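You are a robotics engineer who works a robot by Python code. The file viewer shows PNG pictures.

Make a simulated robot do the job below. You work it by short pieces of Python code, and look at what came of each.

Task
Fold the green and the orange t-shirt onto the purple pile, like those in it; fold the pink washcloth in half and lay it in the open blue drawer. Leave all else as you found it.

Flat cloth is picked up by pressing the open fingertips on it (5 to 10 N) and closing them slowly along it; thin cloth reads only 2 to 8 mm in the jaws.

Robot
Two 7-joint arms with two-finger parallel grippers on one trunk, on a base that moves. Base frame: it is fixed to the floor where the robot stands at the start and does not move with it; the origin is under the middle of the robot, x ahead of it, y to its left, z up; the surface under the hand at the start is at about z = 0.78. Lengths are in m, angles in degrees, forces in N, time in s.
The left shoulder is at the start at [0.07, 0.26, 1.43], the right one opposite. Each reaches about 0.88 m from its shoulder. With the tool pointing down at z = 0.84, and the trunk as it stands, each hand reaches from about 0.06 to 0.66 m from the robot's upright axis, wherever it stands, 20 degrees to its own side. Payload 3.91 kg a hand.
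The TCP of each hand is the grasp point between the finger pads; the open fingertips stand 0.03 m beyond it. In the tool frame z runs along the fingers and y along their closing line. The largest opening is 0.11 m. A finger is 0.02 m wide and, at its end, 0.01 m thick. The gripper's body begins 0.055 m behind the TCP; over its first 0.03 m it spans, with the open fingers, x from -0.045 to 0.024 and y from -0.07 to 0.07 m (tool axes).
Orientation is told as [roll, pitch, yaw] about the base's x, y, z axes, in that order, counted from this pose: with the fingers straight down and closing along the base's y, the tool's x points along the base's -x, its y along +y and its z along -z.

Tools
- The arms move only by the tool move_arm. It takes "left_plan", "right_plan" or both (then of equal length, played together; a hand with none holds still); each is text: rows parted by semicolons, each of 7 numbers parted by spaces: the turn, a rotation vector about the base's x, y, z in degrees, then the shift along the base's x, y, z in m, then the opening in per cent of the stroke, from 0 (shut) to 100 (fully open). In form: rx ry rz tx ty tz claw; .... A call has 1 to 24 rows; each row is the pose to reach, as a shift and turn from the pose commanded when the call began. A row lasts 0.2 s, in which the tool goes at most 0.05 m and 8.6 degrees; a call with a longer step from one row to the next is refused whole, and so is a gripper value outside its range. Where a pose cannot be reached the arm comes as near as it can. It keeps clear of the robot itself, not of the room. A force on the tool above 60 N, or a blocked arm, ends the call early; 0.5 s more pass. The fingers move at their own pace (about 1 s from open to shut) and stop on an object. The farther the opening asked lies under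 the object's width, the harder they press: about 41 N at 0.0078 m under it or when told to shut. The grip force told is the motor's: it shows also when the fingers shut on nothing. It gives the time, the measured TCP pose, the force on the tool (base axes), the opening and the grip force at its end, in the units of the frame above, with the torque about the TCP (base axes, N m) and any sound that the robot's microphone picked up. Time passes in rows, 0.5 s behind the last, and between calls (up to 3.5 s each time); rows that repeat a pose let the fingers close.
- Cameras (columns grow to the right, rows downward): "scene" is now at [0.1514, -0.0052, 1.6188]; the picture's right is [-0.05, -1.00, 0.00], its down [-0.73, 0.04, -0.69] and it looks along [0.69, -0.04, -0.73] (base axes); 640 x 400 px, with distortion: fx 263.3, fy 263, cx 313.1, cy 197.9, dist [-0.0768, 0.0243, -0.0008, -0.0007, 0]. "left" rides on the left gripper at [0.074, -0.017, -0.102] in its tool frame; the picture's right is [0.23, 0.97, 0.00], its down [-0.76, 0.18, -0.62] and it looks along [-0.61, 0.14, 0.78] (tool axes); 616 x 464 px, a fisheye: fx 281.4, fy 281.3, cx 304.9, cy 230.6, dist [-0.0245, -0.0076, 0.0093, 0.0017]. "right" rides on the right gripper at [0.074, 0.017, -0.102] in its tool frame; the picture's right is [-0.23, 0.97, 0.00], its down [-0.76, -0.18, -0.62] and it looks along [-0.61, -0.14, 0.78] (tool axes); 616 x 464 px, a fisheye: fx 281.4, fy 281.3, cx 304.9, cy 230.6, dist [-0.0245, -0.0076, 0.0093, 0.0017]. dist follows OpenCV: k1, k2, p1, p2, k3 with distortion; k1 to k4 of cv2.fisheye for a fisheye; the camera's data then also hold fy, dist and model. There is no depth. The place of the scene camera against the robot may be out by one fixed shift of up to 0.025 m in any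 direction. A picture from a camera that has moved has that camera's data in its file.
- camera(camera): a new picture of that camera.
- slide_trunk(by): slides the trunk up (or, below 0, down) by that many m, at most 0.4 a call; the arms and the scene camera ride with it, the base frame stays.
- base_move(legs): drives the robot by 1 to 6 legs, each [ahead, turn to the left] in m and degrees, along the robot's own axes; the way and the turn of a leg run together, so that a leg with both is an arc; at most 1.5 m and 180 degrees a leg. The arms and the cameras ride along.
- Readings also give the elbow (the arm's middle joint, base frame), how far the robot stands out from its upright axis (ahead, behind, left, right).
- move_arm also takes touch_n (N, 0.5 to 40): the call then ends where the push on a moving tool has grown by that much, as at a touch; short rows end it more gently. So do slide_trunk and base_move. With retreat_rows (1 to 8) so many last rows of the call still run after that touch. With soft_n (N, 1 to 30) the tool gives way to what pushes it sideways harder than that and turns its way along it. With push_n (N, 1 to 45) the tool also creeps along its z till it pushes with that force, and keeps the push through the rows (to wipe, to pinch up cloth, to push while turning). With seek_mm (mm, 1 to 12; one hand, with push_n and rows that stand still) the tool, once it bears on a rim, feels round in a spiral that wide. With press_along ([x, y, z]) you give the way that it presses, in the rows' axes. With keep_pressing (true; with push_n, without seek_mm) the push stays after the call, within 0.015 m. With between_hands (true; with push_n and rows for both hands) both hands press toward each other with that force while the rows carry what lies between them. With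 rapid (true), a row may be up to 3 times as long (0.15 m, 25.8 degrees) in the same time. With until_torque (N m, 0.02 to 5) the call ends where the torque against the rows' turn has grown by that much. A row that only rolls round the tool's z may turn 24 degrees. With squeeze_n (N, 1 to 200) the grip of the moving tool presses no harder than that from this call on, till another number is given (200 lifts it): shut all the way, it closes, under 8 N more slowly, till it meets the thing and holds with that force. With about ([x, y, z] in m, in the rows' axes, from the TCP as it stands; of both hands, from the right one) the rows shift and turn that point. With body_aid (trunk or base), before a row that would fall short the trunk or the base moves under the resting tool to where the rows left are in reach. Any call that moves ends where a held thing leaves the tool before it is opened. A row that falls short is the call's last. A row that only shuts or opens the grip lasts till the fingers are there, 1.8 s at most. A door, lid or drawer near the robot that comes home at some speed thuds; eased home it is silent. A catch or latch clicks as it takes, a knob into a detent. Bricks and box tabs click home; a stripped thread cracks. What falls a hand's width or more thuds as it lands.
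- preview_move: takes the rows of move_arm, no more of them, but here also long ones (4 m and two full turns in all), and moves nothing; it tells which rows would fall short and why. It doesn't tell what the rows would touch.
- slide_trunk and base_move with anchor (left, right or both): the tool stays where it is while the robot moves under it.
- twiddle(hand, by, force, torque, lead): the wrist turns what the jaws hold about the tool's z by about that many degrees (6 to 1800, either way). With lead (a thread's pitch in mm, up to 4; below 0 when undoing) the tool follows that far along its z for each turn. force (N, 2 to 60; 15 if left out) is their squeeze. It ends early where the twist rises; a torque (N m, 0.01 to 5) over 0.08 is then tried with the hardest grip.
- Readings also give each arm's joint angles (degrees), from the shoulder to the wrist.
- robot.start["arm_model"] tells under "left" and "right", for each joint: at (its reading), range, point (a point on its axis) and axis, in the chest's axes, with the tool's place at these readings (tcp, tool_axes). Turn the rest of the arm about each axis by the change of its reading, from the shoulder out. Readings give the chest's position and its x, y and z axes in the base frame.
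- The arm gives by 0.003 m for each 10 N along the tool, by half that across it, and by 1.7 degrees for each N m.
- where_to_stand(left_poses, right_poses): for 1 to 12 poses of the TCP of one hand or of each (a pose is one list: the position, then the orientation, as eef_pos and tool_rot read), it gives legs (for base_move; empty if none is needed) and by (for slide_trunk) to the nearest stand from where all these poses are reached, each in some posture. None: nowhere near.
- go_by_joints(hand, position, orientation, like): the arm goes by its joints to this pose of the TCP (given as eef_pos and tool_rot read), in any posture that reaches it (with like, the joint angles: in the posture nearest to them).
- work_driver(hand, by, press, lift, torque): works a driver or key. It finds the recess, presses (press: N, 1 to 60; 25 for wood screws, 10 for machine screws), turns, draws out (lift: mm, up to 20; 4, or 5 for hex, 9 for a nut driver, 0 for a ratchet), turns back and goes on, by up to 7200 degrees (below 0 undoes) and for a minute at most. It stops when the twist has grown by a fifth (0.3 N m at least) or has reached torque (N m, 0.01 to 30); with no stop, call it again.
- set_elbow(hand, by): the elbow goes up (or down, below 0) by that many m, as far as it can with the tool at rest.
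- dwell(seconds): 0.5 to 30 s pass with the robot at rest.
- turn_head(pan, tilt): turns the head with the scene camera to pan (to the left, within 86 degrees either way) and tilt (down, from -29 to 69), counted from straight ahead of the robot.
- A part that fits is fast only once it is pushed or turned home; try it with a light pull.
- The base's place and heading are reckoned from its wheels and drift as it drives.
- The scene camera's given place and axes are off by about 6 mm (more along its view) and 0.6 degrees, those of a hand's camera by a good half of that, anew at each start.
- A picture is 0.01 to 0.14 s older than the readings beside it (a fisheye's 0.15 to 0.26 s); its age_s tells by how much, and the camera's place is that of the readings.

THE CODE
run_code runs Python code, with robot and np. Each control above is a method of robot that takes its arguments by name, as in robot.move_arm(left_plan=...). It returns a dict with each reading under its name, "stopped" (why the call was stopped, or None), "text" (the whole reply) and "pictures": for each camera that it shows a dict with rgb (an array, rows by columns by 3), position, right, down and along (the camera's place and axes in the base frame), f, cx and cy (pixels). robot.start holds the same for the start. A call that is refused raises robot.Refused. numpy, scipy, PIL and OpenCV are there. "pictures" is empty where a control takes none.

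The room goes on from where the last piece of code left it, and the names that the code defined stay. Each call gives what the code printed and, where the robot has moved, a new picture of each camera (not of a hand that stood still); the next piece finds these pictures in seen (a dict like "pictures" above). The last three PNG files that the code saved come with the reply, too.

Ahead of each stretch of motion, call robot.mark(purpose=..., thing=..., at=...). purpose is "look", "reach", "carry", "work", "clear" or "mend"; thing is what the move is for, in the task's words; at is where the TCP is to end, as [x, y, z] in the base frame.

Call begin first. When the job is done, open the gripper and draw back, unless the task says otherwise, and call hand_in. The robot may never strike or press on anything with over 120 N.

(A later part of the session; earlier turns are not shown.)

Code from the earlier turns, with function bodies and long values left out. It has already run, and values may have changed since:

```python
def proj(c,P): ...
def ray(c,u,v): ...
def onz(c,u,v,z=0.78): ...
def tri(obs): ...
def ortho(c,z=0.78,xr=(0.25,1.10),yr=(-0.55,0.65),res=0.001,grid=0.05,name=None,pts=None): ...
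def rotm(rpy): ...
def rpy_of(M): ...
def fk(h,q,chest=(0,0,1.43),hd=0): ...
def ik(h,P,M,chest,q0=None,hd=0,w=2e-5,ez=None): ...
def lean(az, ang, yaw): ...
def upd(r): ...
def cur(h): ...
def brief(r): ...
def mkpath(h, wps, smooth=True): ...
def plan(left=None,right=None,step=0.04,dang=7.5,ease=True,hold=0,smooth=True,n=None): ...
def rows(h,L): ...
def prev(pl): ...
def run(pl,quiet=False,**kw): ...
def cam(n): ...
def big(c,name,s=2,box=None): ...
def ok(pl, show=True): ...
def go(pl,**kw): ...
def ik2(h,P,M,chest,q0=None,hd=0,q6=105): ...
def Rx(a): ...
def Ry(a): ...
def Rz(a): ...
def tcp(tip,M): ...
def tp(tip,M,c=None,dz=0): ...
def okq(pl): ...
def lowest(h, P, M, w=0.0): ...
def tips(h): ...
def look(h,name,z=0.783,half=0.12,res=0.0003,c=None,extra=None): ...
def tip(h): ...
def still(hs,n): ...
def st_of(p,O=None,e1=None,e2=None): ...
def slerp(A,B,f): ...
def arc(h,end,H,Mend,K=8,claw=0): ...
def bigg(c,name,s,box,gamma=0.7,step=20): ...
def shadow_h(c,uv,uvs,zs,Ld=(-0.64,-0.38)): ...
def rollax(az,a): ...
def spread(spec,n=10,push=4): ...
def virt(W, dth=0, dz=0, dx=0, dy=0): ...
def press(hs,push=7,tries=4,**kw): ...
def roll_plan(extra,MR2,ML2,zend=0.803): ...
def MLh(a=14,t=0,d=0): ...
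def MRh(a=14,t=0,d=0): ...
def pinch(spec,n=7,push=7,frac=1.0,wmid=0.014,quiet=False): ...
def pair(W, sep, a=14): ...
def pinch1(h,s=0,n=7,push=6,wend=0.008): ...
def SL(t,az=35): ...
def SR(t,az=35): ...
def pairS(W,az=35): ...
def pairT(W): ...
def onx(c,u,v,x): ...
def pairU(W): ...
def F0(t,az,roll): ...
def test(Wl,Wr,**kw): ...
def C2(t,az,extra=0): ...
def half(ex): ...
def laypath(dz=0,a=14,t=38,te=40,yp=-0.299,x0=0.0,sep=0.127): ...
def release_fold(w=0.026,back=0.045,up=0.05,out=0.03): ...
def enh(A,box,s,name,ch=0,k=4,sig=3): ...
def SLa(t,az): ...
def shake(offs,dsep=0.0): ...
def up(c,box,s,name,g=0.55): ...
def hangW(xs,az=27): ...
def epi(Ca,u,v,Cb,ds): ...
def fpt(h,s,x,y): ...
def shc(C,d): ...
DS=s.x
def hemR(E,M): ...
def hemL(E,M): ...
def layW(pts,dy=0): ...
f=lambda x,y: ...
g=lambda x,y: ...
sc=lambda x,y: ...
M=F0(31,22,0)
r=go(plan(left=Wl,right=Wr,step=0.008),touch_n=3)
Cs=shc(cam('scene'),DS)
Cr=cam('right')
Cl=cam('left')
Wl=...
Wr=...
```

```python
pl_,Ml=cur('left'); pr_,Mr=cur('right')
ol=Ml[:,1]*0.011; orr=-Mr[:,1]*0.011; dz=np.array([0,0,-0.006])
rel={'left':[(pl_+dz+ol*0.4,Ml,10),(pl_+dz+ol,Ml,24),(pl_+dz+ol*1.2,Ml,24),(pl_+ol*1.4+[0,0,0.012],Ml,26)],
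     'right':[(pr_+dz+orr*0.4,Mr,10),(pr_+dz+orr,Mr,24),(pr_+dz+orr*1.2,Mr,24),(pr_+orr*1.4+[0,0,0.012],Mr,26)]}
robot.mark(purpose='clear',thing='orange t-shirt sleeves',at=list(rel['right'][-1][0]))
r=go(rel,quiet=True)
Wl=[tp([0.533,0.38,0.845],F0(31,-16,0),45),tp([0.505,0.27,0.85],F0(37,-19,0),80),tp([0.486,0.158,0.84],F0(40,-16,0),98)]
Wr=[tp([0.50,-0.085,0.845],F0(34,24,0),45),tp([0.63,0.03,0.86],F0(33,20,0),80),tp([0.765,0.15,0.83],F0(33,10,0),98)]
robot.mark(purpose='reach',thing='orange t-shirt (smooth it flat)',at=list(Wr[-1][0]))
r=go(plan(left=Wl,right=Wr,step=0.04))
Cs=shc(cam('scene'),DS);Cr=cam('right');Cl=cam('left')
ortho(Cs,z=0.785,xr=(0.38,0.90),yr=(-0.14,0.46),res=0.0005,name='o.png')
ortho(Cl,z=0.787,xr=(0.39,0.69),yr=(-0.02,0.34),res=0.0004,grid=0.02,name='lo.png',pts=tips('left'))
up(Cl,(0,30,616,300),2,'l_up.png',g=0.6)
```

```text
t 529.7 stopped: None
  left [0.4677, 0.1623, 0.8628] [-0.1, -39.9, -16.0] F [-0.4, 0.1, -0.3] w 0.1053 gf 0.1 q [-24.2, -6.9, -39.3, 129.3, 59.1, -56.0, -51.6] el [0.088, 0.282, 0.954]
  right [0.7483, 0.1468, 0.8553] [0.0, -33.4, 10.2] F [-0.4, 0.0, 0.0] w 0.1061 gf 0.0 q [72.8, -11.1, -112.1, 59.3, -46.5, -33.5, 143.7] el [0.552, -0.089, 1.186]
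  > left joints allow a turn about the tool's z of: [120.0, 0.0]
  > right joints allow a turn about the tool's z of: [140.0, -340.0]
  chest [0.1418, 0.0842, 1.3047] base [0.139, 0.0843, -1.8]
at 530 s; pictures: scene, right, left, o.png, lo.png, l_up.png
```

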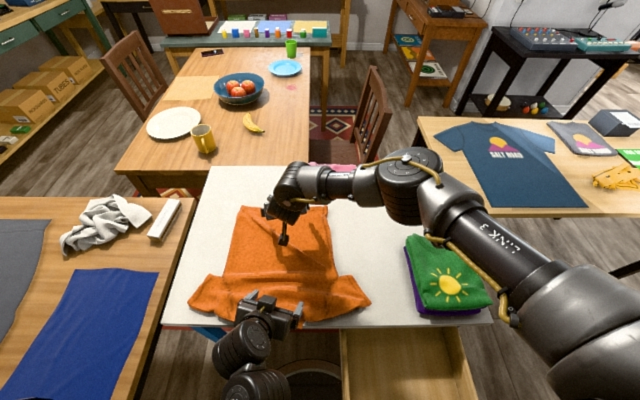

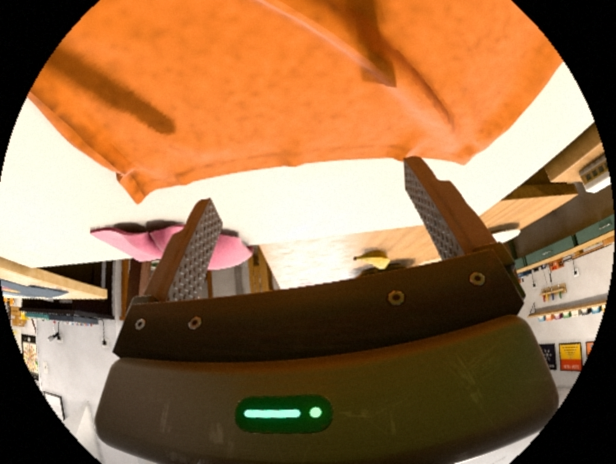

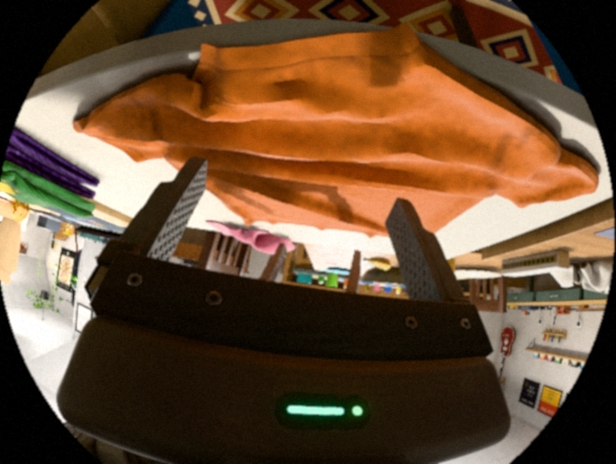

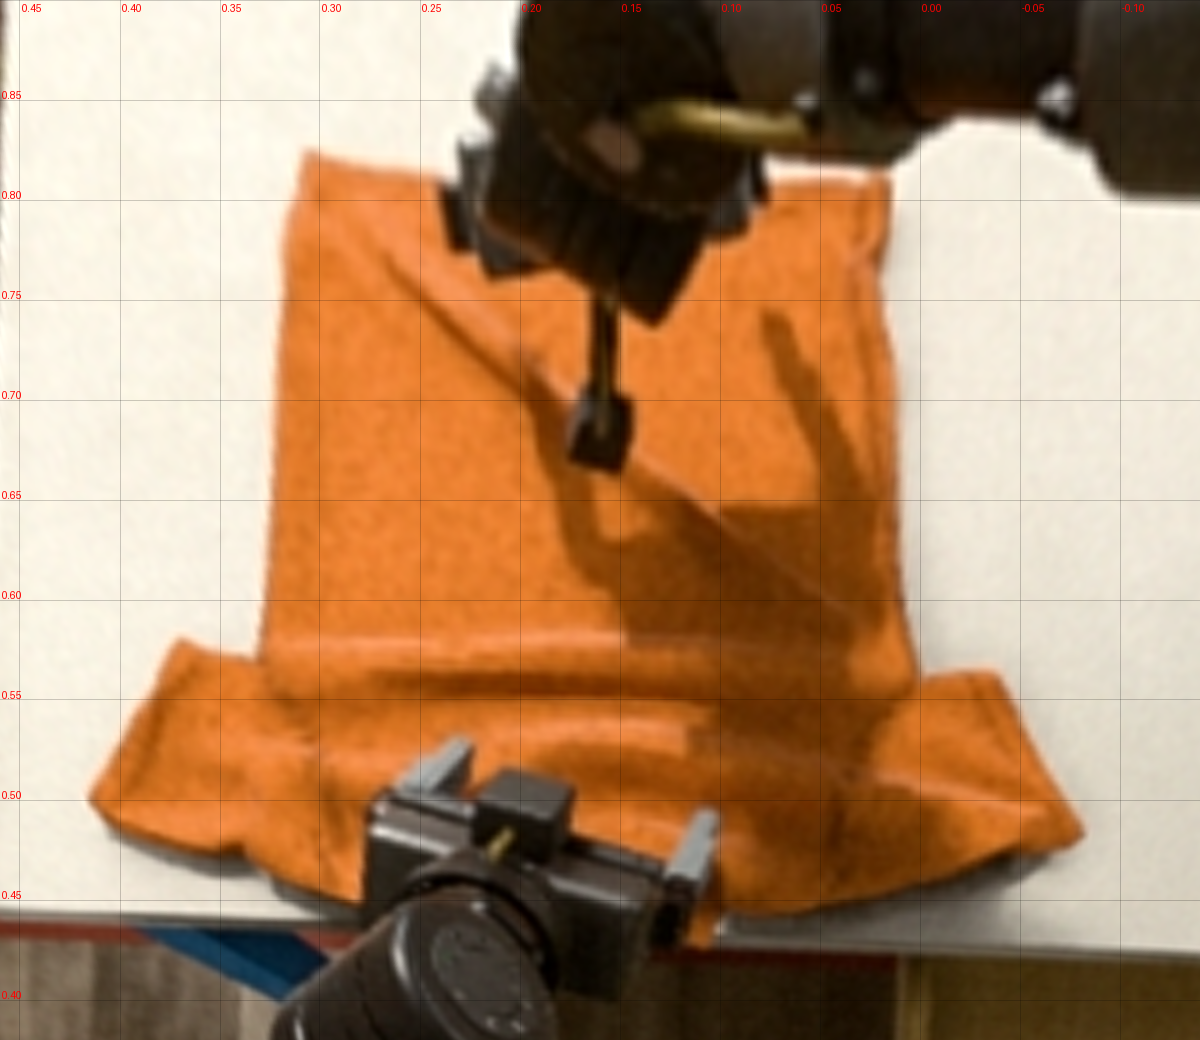

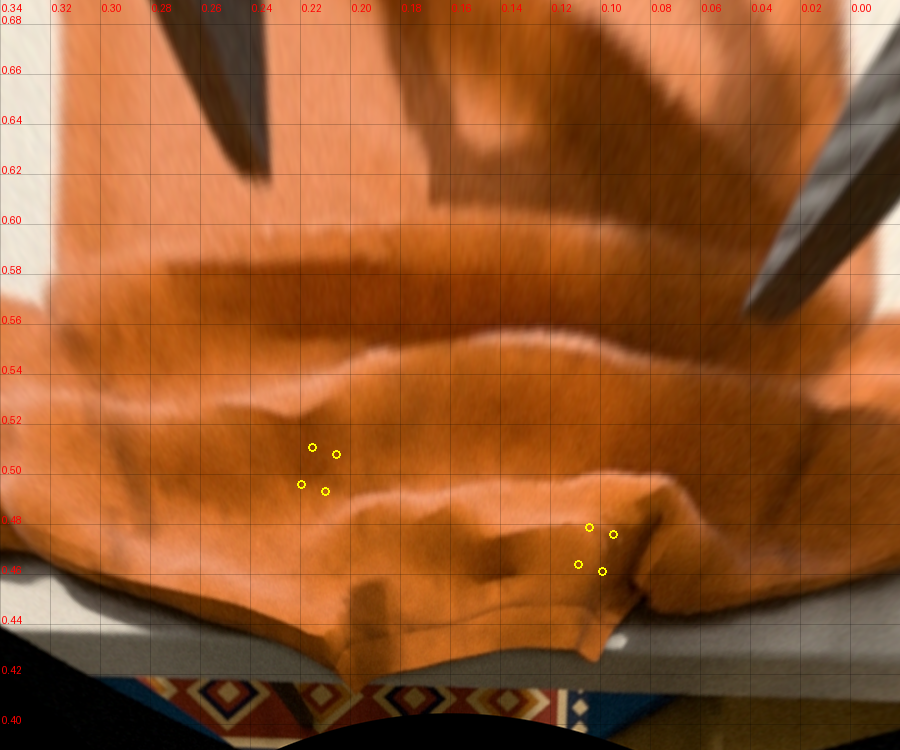

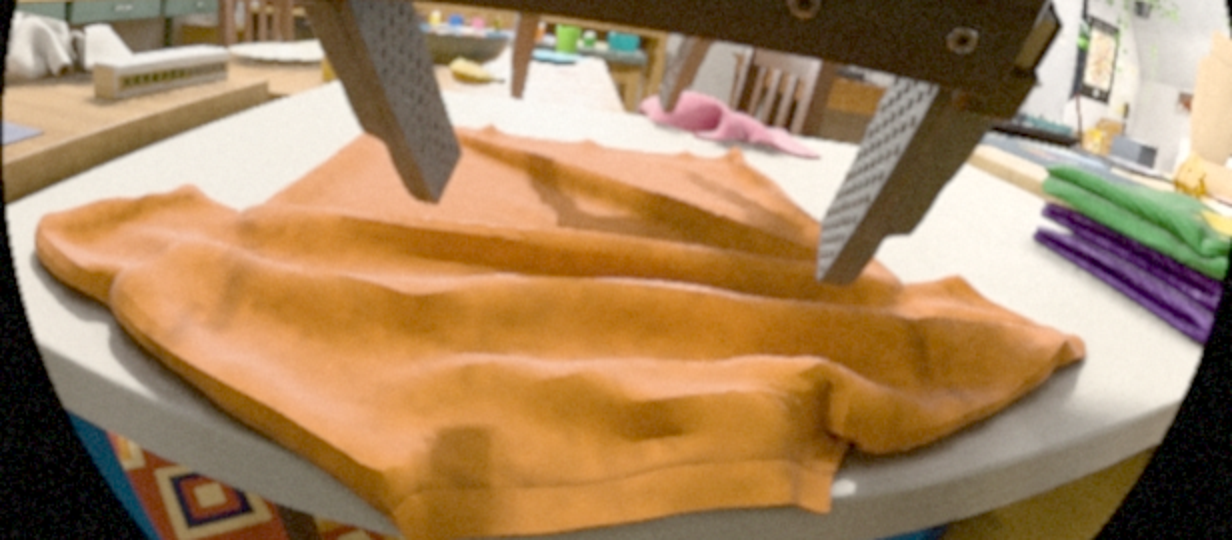

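```python
Wl=[tp([0.478,0.156,0.791],F0(40,-16,0),98)]
Wr=[tp([0.765,0.15,0.79],F0(33,10,0),98)]
robot.mark(purpose='work',thing='orange t-shirt (smooth it flat)',at=[0.80,0.145,0.81])
r=go(plan(left=Wl,right=Wr,step=0.02),quiet=True)
r=press(['left','right'],push=4)
p,M=cur('right'); n=8
pl={'left':still(['left'],n)['left'],'right':[(p+np.array([0.042,-0.004,0])*(i+1)/n,M,98) for i in range(n)]}
r=go(pl,push_n=4,press_along=[0,0,-1])
Cs=shc(cam('scene'),DS);Cr=cam('right');Cl=cam('left')
ortho(Cs,z=0.785,xr=(0.38,0.90),yr=(-0.14,0.46),res=0.0005,name='o.png')
up(Cl,(0,80,616,300),2,'l_up.png',g=0.6)
up(Cr,(0,0,616,300),2,'r_up.png',g=0.6)
```

```text
press 1 [(array([0.478, 0.157, 0.789]), [0.2, 0.8, 3.9]), (array([0.765, 0.151, 0.788]), [-0.1, -1.3, 4.7])]
t 534.4 stopped: None
  left [0.459, 0.1621, 0.8118] [-0.1, -40.2, -16.0] F [0.7, 1.0, 4.2] w 0.1053 gf 0.0 q [-23.8, 2.8, -41.7, 120.4, 45.1, -50.5, -26.6] el [0.089, 0.345, 0.949]
  right [0.7898, 0.1445, 0.8127] [0.0, -32.9, 9.7] F [-2.1, -0.4, 4.9] w 0.1061 gf 0.0 q [66.0, -17.8, -114.1, 33.4, -37.5, -22.1, 129.5] el [0.523, -0.047, 1.15]
  > left joints allow a turn about the tool's z of: [150.0, -90.0]
  > right joints allow a turn about the tool's z of: [130.0, -70.0]
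  chest [0.1406, 0.0845, 1.3047] base [0.139, 0.0843, -1.8]
at 534 s; pictures: scene, right, left, o.png, l_up.png, r_up.png
```

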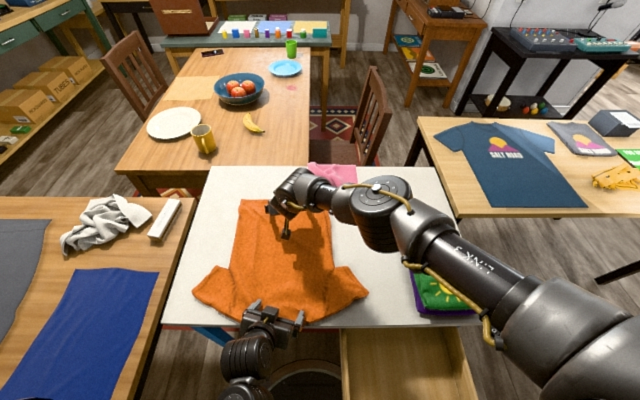

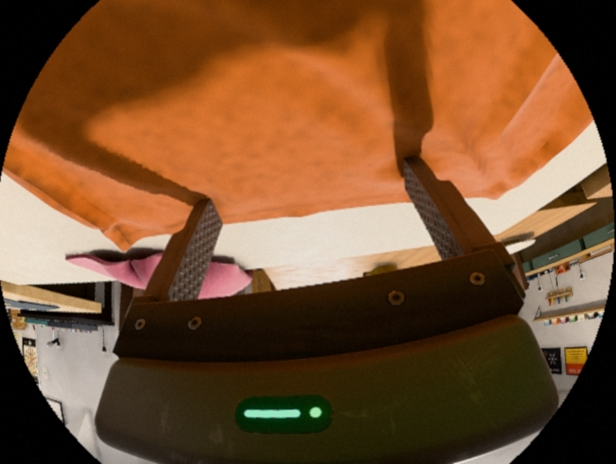

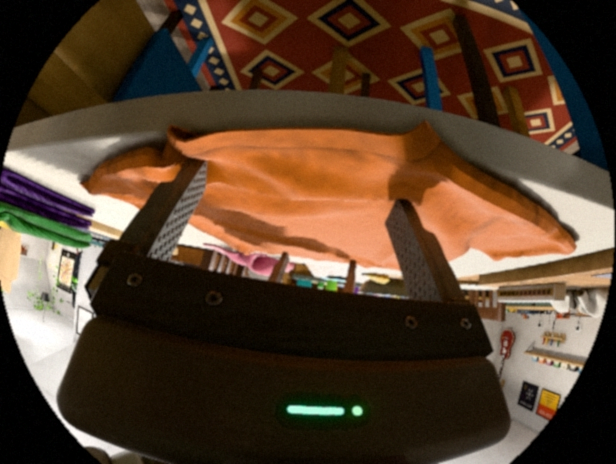

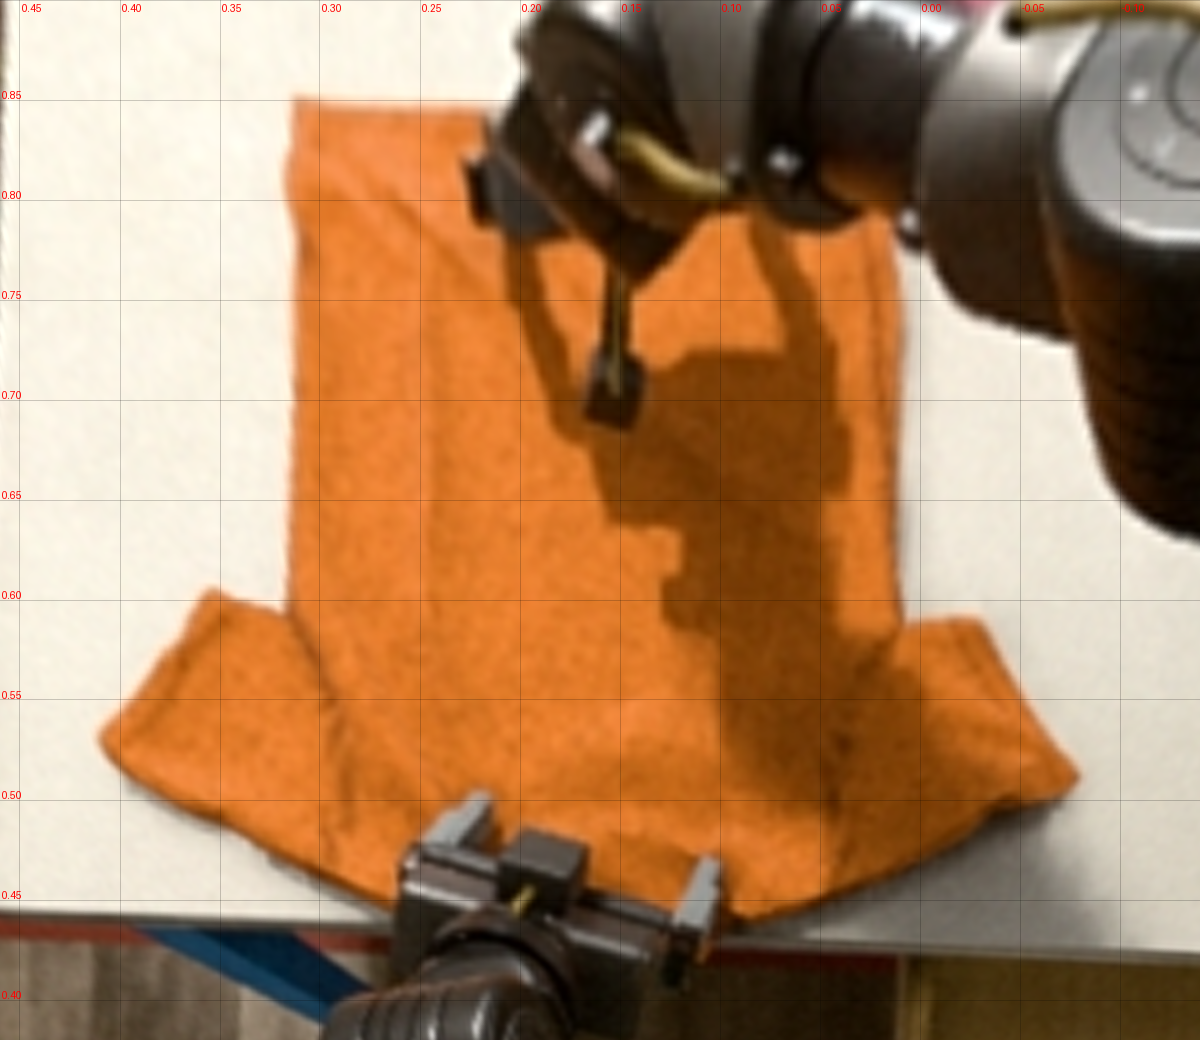

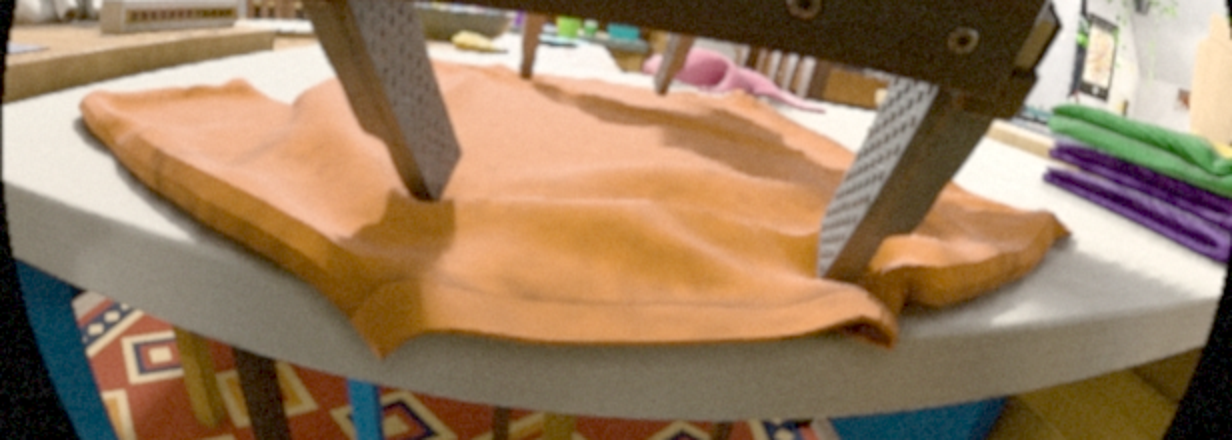

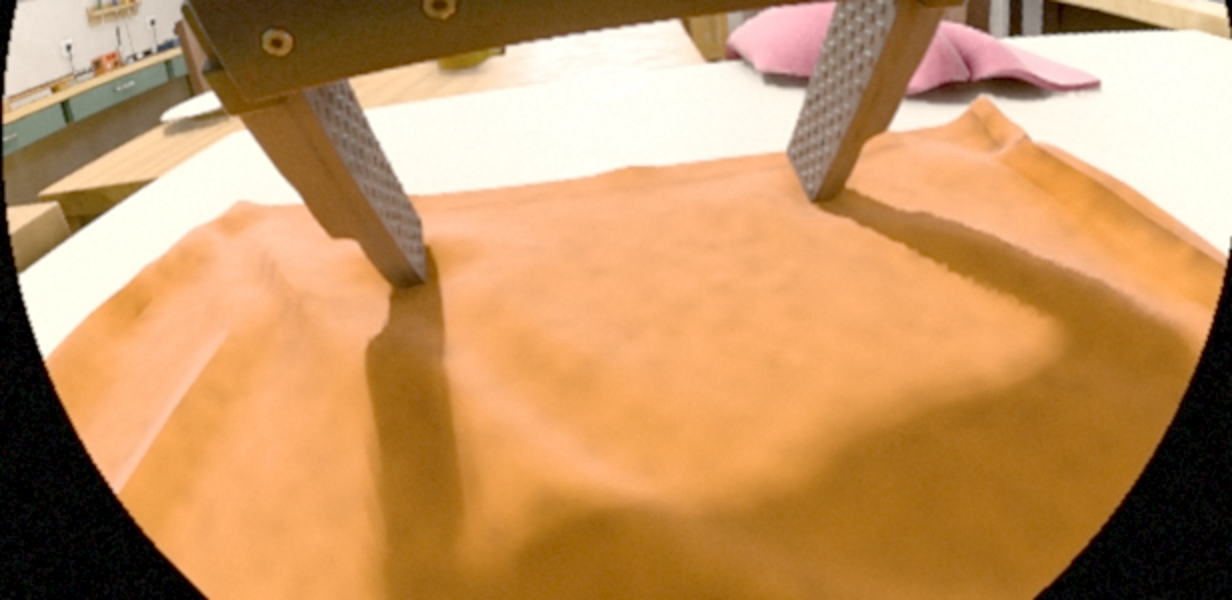

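```python
Wl=[tp([0.478,0.16,0.825],F0(40,-16,0),90),tp([0.51,0.20,0.86],F0(38,-20,0),55)]
Wr=[tp([0.803,0.147,0.82],F0(33,10,0),90),tp([0.79,0.17,0.85],F0(34,14,0),55)]
robot.mark(purpose='reach',thing='orange t-shirt left sleeve and hem',at=[0.81,0.29,0.85])
r=go(plan(left=Wl,right=Wr,step=0.03),quiet=True)
Cs0=shc(cam('scene'),DS);Cr0=cam('right');Cl0=cam('left')
r=upd(robot.base_move(legs=[[0,21.8]],anchor='right')); brief(r)
Cs=shc(cam('scene'),DS);Cr=cam('right');Cl=cam('left')
ortho(Cs,z=0.785,xr=(0.38,0.90),yr=(-0.14,0.46),res=0.0005,name='o.png')
ortho(Cr,z=0.785,xr=(0.70,0.92),yr=(-0.04,0.38),res=0.0004,grid=0.02,name='ro.png')
ortho(Cl,z=0.787,xr=(0.39,0.69),yr=(0.08,0.46),res=0.0004,grid=0.02,name='lo.png')
```

```text
t 542.1 stopped: None
  left [0.4202, 0.3297, 0.8812] [0.1, -37.9, 2.6] F [-0.8, -0.3, -0.5] w 0.0601 gf 0.0 q [-15.0, -6.4, -34.7, 134.7, 80.8, -69.6, -76.8] el [0.07, 0.272, 0.935]
  right [0.7751, 0.1699, 0.8733] [0.5, -34.1, 14.5] F [-0.8, 0.1, 0.0] w 0.0611 gf 0.0 q [75.6, 17.0, -108.0, 83.5, -52.1, -43.0, 155.2] el [0.66, -0.089, 1.202]
  chest [0.1421, 0.0839, 1.303] base [0.1408, 0.0851, 20.3]
at 542 s; pictures: scene, right, left, o.png, ro.png, lo.png
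```

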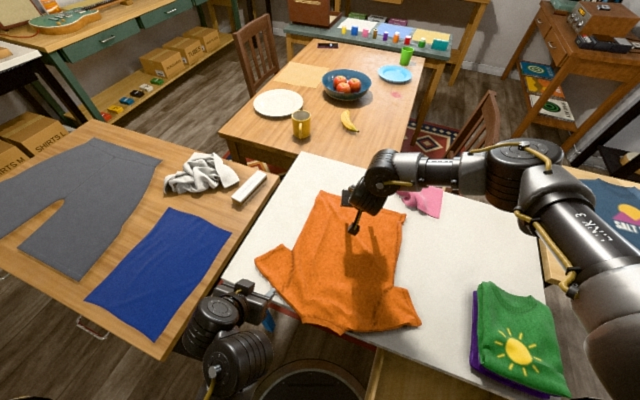

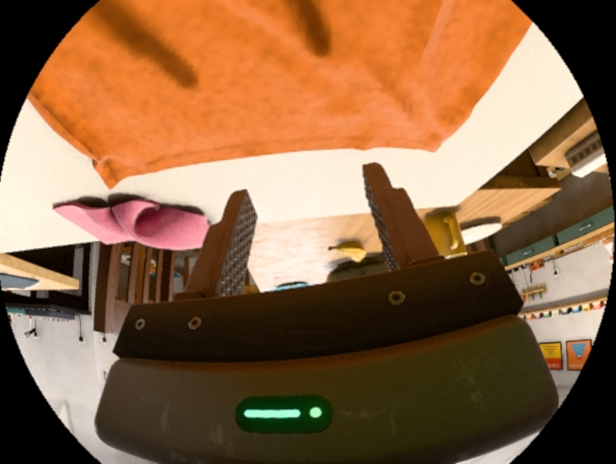

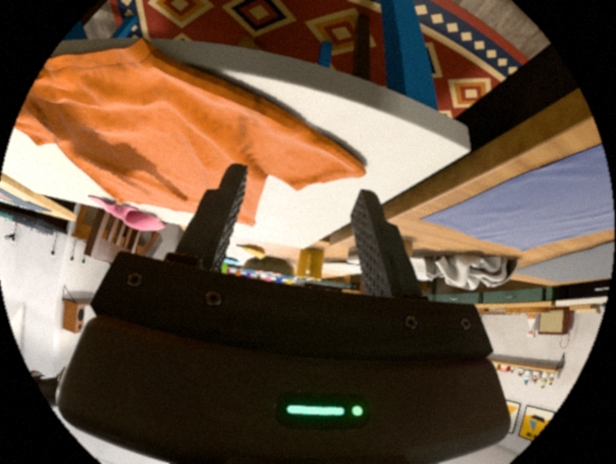

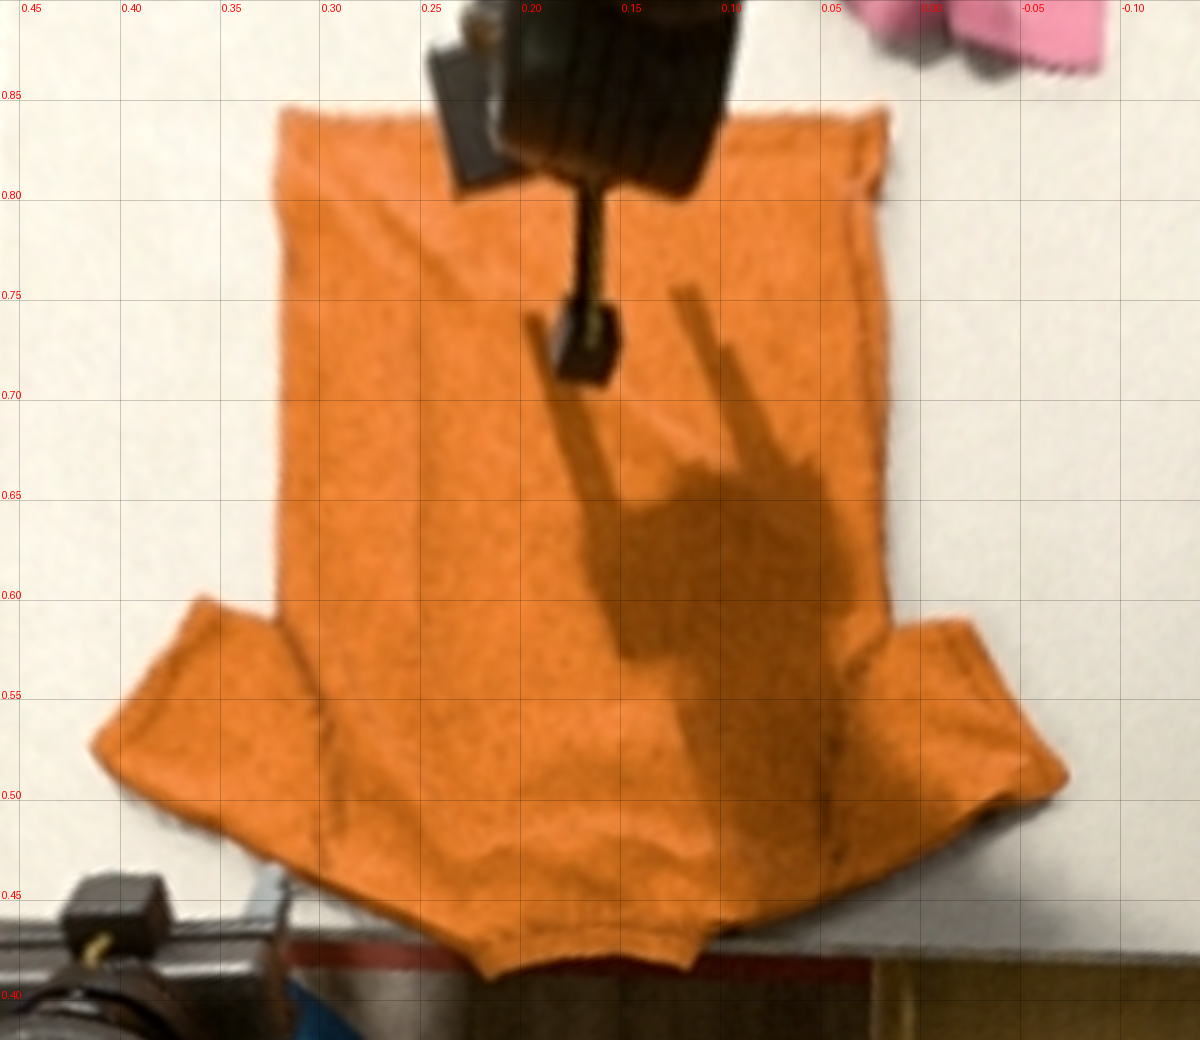

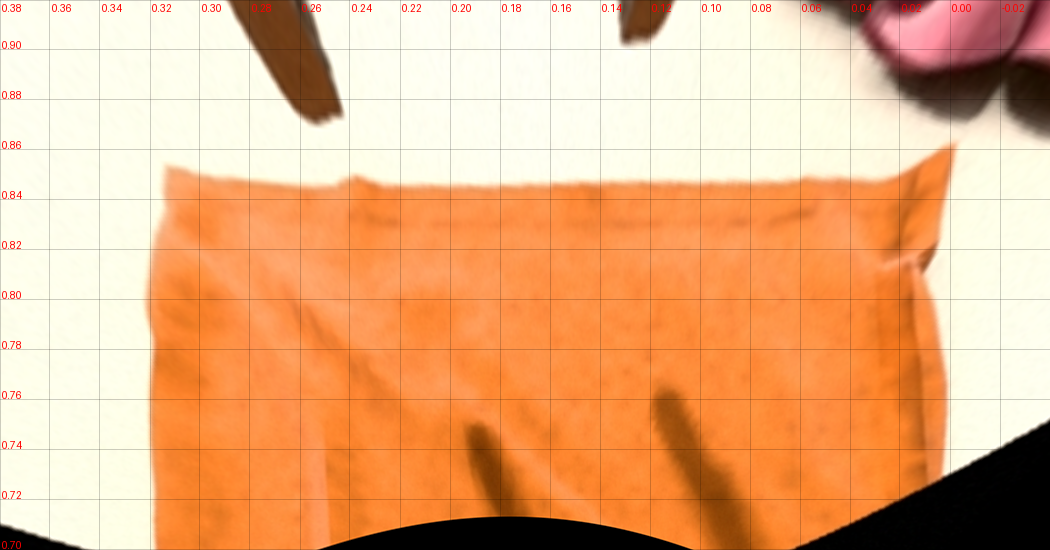

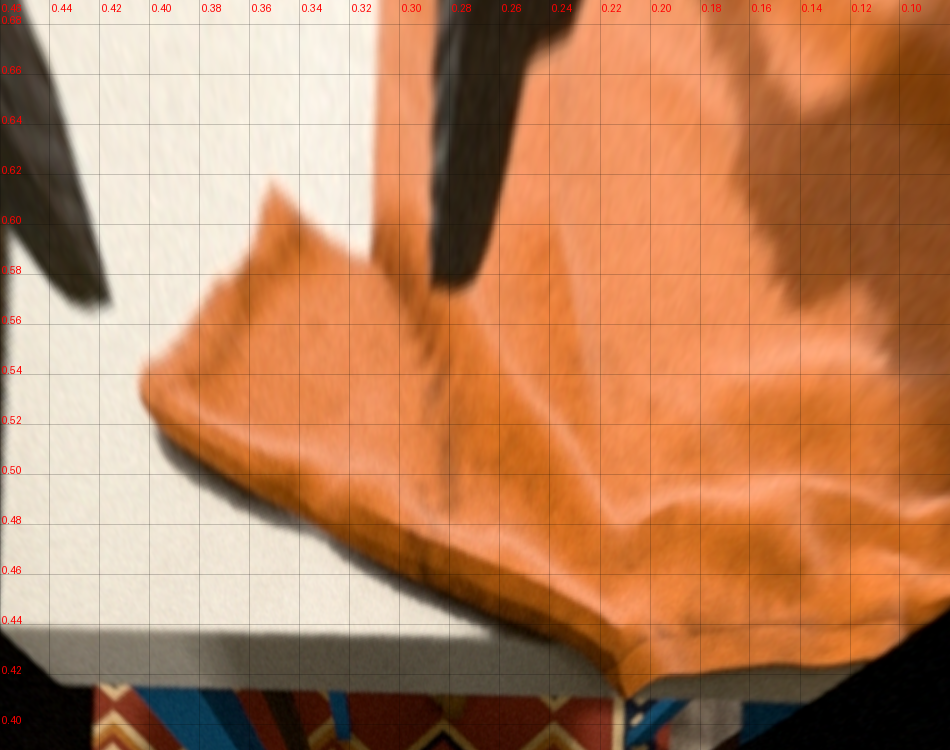

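```python
def foldW(gs,gh,yf,Ms0,Ms1,Mh0,Mh1,Hs=0.04,Hh=0.024,K=8,zend=0.80):
    # rolling fold: the fold line runs from the sleeve grip to yf; returns waypoints of the sleeve hand and the hem hand
    S=[];Hm=[]
    es=2*yf-gs[1]; eh=2*yf-gh[1]
    for i in range(1,K+1):
        f=i/K; u=(1-np.cos(np.pi*f))/2*0.5+0.5*f
        S.append(tp([gs[0],gs[1]+(es-gs[1])*u,gs[2]+(zend-gs[2])*f+Hs*np.sin(np.pi*u)**0.6*(1-0.45*u)/0.8],slerp(Ms0,Ms1,f),0))
        v=np.clip((u-0.3)/0.7,0,1)
        Hm.append(tp([gh[0],gh[1]+(eh-gh[1])*v,gh[2]+(zend-gh[2])*min(1,2*f)+Hh*max(0,np.sin(np.pi*v))**0.6],slerp(Mh0,Mh1,f),0))
    return S,Hm
Ms0=F0(27,-12,0);Ms1=F0(40,-13,10);Mh0=F0(35,12,0);Mh1=F0(35,12,18)
gs=np.array([0.543,0.375,0.787]);gh=np.array([0.838,0.297,0.787])
S,Hm=foldW(gs,gh,0.257,Ms0,Ms1,Mh0,Mh1)
pre_l=[tp([0.51,0.385,0.85],slerp(cur('left')[1],Ms0,0.7),45),tp([0.548,0.395,0.815],Ms0,42),tp([0.548,0.395,0.79],Ms0,41)]
pre_r=[tp([0.82,0.28,0.845],Mh0,45),tp([0.834,0.317,0.815],Mh0,42),tp([0.834,0.317,0.79],Mh0,41)]
test(pre_l,pre_r)
test(pre_l+S,pre_r+Hm)
print([np.round(w[0]+0.03*w[1][:,2],3) for w in S],[np.round(w[0]+0.03*w[1][:,2],3) for w in Hm])
```

```text
preview(6 rows): left hand would fall short: row 1, 2, 3, 4, 5, 6 (row 1: the arm would meet the robot's body; short by 0.014 m and 2.0 degrees; another posture of the arm reaches the last pose; with body_aid the robot looks for a place from which the rows are in reach)
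preview(12 rows): left hand would fall short: row 1, 2, 3, 4, 5 (row 1: the arm would meet the robot's body; short by 0.016 m and 2.0 degrees; another posture of the arm reaches the last pose; with body_aid the robot looks for a place from which the rows are in reach)
[array([0.543, 0.356, 0.81 ]), array([0.543, 0.328, 0.823]), array([0.543, 0.294, 0.831]), array([0.543, 0.257, 0.832]), array([0.543, 0.22 , 0.828]), array([0.543, 0.186, 0.82 ]), array([0.543, 0.158, 0.811]), array([0.543, 0.139, 0.8  ])] [array([0.838, 0.297, 0.79 ]), array([0.838, 0.297, 0.794]), array([0.838, 0.292, 0.806]), array([0.838, 0.274, 0.821]), array([0.838, 0.256, 0.824]), array([0.838, 0.24 , 0.821]), array([0.838, 0.226, 0.813]), array([0.838, 0.217, 0.8  ])]
at 542 s; pictures: scene
```

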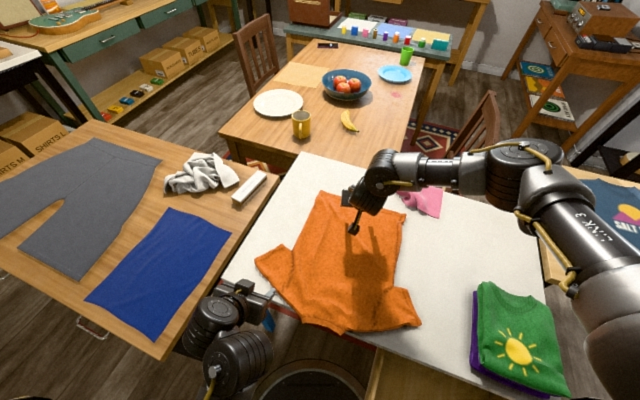

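```python
M0=cur('left')[1]; print(tip('left'))
for first in ([0.48,0.385,0.85],[0.50,0.36,0.85],[0.46,0.40,0.86]):
  for Mx,nm in ((M0,'same'),(F0(42,0,0),'42')):
    pre_l=[tp(first,Mx,45),tp([0.54,0.40,0.84],slerp(Mx,Ms0,0.5),43),tp([0.548,0.395,0.815],Ms0,42),tp([0.548,0.395,0.79],Ms0,41)]
    print(first,nm,end=' '); test(pre_l,None)
```

```text
[0.439 0.331 0.858]
[0.48, 0.385, 0.85] same preview(6 rows): left hand would fall short: row 2, 3, 4 (row 2: the arm can't take that pose from this posture; short by 0.028 m and 0.0 degrees; another posture of the arm reaches the last pose; with body_aid the robot looks for a place from which the rows are in reach)
[0.48, 0.385, 0.85] 42 preview(6 rows): every row is in reach
[0.5, 0.36, 0.85] same preview(6 rows): every row is in reach
[0.5, 0.36, 0.85] 42 preview(6 rows): every row is in reach
[0.46, 0.4, 0.86] same preview(7 rows): left hand would fall short: row 2 (row 2: joint 5 at its end (1 is at the shoulder); short by 0.021 m and 0.0 degrees; another posture of the arm reaches the last pose; with body_aid the robot looks for a place from which the rows are in reach)
[0.46, 0.4, 0.86] 42 preview(8 rows): every row is in reach
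at 542 s; pictures: scene
```

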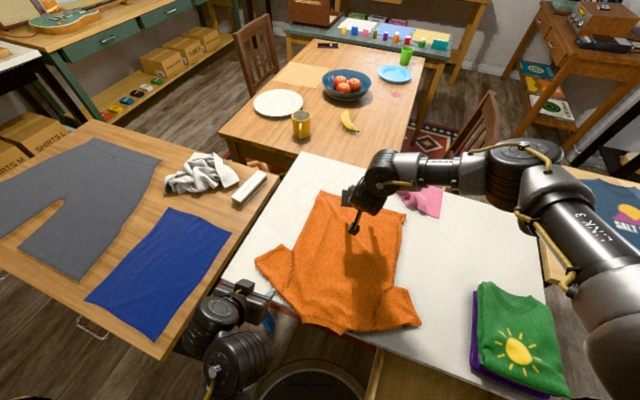

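```python
Mx=F0(41,-1,0)
pre_l=[tp([0.50,0.36,0.85],Mx,48),tp([0.54,0.395,0.835],slerp(Mx,Ms0,0.6),43),tp([0.548,0.395,0.81],Ms0,42),tp([0.548,0.395,0.79],Ms0,41)]
pre_r=[tp([0.805,0.23,0.85],Mh0,50),tp([0.826,0.30,0.835],Mh0,45),tp([0.834,0.317,0.812],Mh0,42),tp([0.834,0.317,0.791],Mh0,41)]
if test(pre_l+S,pre_r+Hm):
    r=go(plan(left=pre_l,right=pre_r,step=0.028))
    r=press(['left','right'],push=4)
    Cr=look('right','ro.png',half=0.1); Cl=look('left','lo.png',half=0.1)
```

```text
preview(12 rows): every row is in reach
t 545.6 stopped: None
  left [0.5347, 0.3976, 0.817] [0.0, -26.8, -11.9] F [-0.7, 0.5, -0.2] w 0.0439 gf 0.1 q [19.9, 24.0, -32.8, 102.6, -67.7, -58.3, 74.9] el [0.205, 0.533, 0.98]
  right [0.817, 0.3134, 0.8158] [0.1, -34.9, 11.8] F [-0.6, -0.2, 0.2] w 0.046 gf 0.0 q [62.6, -18.4, -95.2, 9.6, -33.7, -26.3, 116.4] el [0.536, 0.111, 1.1389]
  > left joints allow a turn about the tool's z of: [300.0, -140.0]
  > right joints allow a turn about the tool's z of: [70.0, -280.0]
  chest [0.1417, 0.0848, 1.3022] base [0.1408, 0.0851, 20.3]
press 1 [(array([0.547, 0.394, 0.787]), [0.2, 0.3, 3.9]), (array([0.834, 0.317, 0.788]), [-0.1, 0.4, 3.5])]
at 547 s; pictures: scene, right, left, ro.png, lo.png
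```

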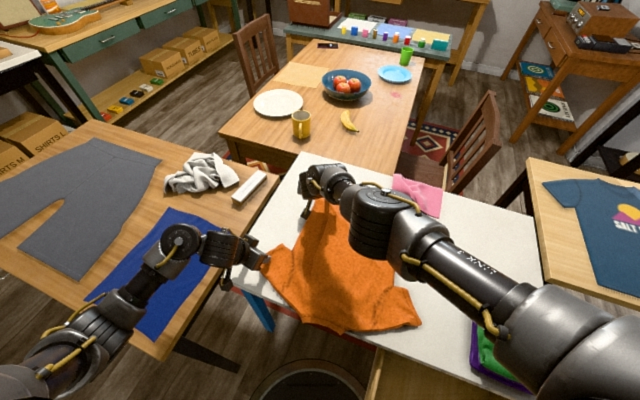

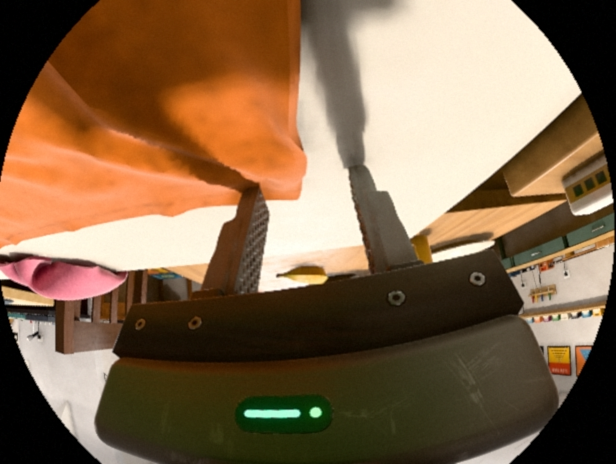

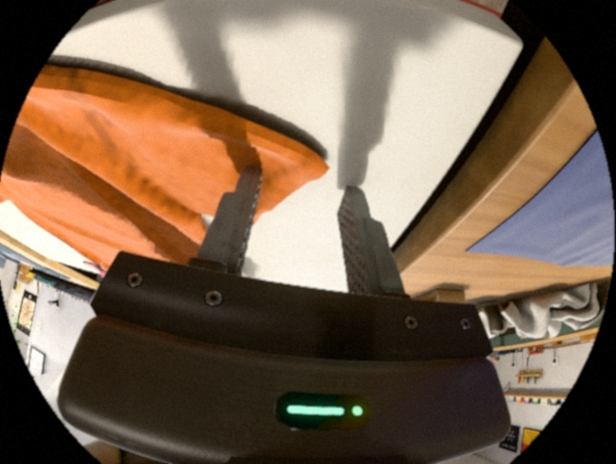

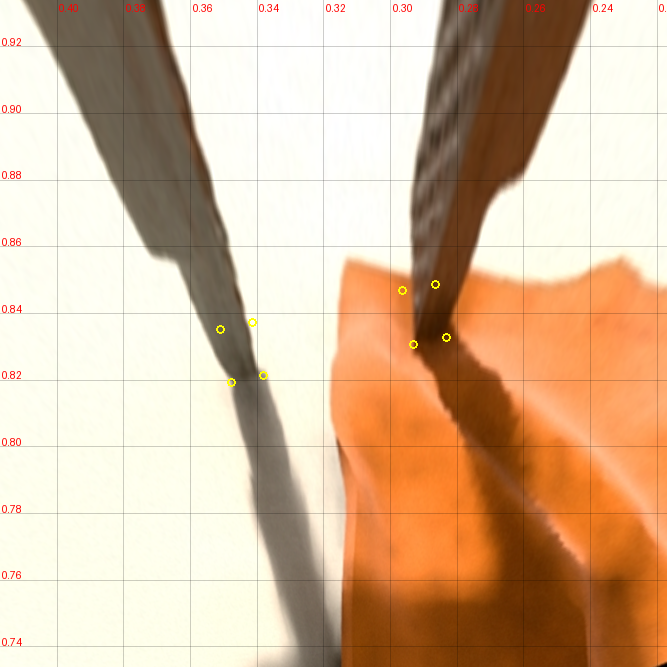

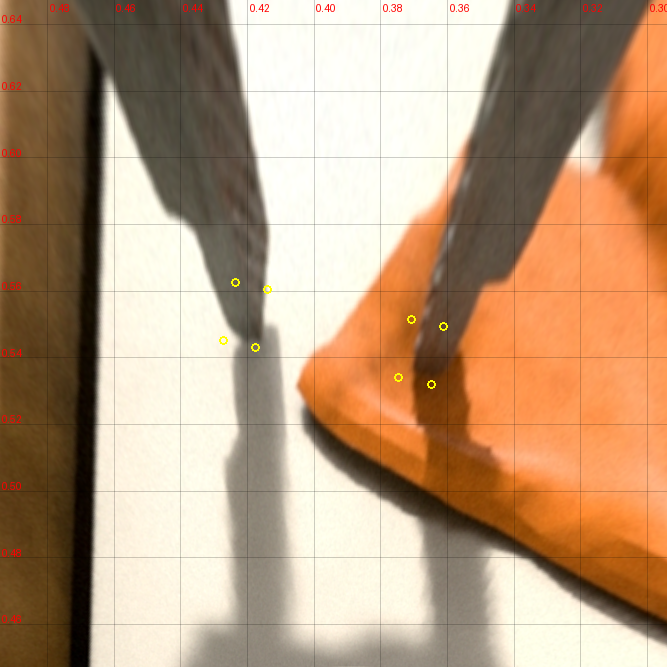

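```python
robot.mark(purpose='work',thing='orange t-shirt (fold left side in)',at=[0.52,0.14,0.82])
r=pinch({'left':-1,'right':-1},push=4.5,n=6)
gs=tip('left');gh=tip('right');print(gs,gh)
S,Hm=foldW(gs,gh,0.259,cur('left')[1],Ms1,cur('right')[1],Mh1)
r=go(plan(left=S,right=Hm,step=0.022))
Cs=shc(cam('scene'),DS);Cr=cam('right');Cl=cam('left')
ortho(Cs,z=0.787,xr=(0.38,0.90),yr=(-0.14,0.46),res=0.0005,name='o.png')
up(Cl,(0,0,616,300),2,'l_up.png',g=0.6)
up(Cr,(0,0,616,300),2,'r_up.png',g=0.6)
```

```text
t 549.7 stopped: None
  left [0.5303, 0.3784, 0.8134] [0.0, -27.3, -11.8] F [-0.9, 0.4, 4.6] w 0.0044 gf 5.1 q [18.5, 22.8, -34.2, 103.6, -65.0, -60.4, 73.8] el [0.201, 0.523, 0.973]
  right [0.8211, 0.2937, 0.8123] [0.0, -35.2, 12.0] F [-0.6, -0.2, 3.8] w 0.0021 gf 41.3 q [64.9, -11.7, -105.2, 24.0, -37.7, -26.3, 130.3] el [0.567, 0.077, 1.14]
  > left joints allow a turn about the tool's z of: [300.0, -150.0]
  > right joints allow a turn about the tool's z of: [150.0, -340.0]
  chest [0.1409, 0.0842, 1.3022] base [0.1408, 0.0851, 20.2]
[0.544 0.376 0.787] [0.838 0.297 0.788]
t 552.8 stopped: None
  left [0.5249, 0.1427, 0.8213] [12.2, -36.7, -20.8] F [-0.2, 0.0, -0.4] w 0.0044 gf 5.0 q [44.4, 3.4, -98.0, 99.7, -35.4, -80.6, 101.7] el [0.366, 0.436, 1.029]
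  right [0.8209, 0.2095, 0.8203] [22.1, -36.5, -0.8] F [-0.6, -0.1, 0.2] w 0.0021 gf 40.4 q [65.6, 17.3, -106.3, 67.3, -19.4, -33.6, 137.1] el [0.639, -0.099, 1.142]
  > left joints allow a turn about the tool's z of: [350.0, -200.0]
  > right joints allow a turn about the tool's z of: [150.0, -340.0]
  chest [0.1416, 0.0849, 1.303] base [0.1408, 0.0851, 20.3]
at 553 s; pictures: scene, right, left, o.png, l_up.png, r_up.png
```

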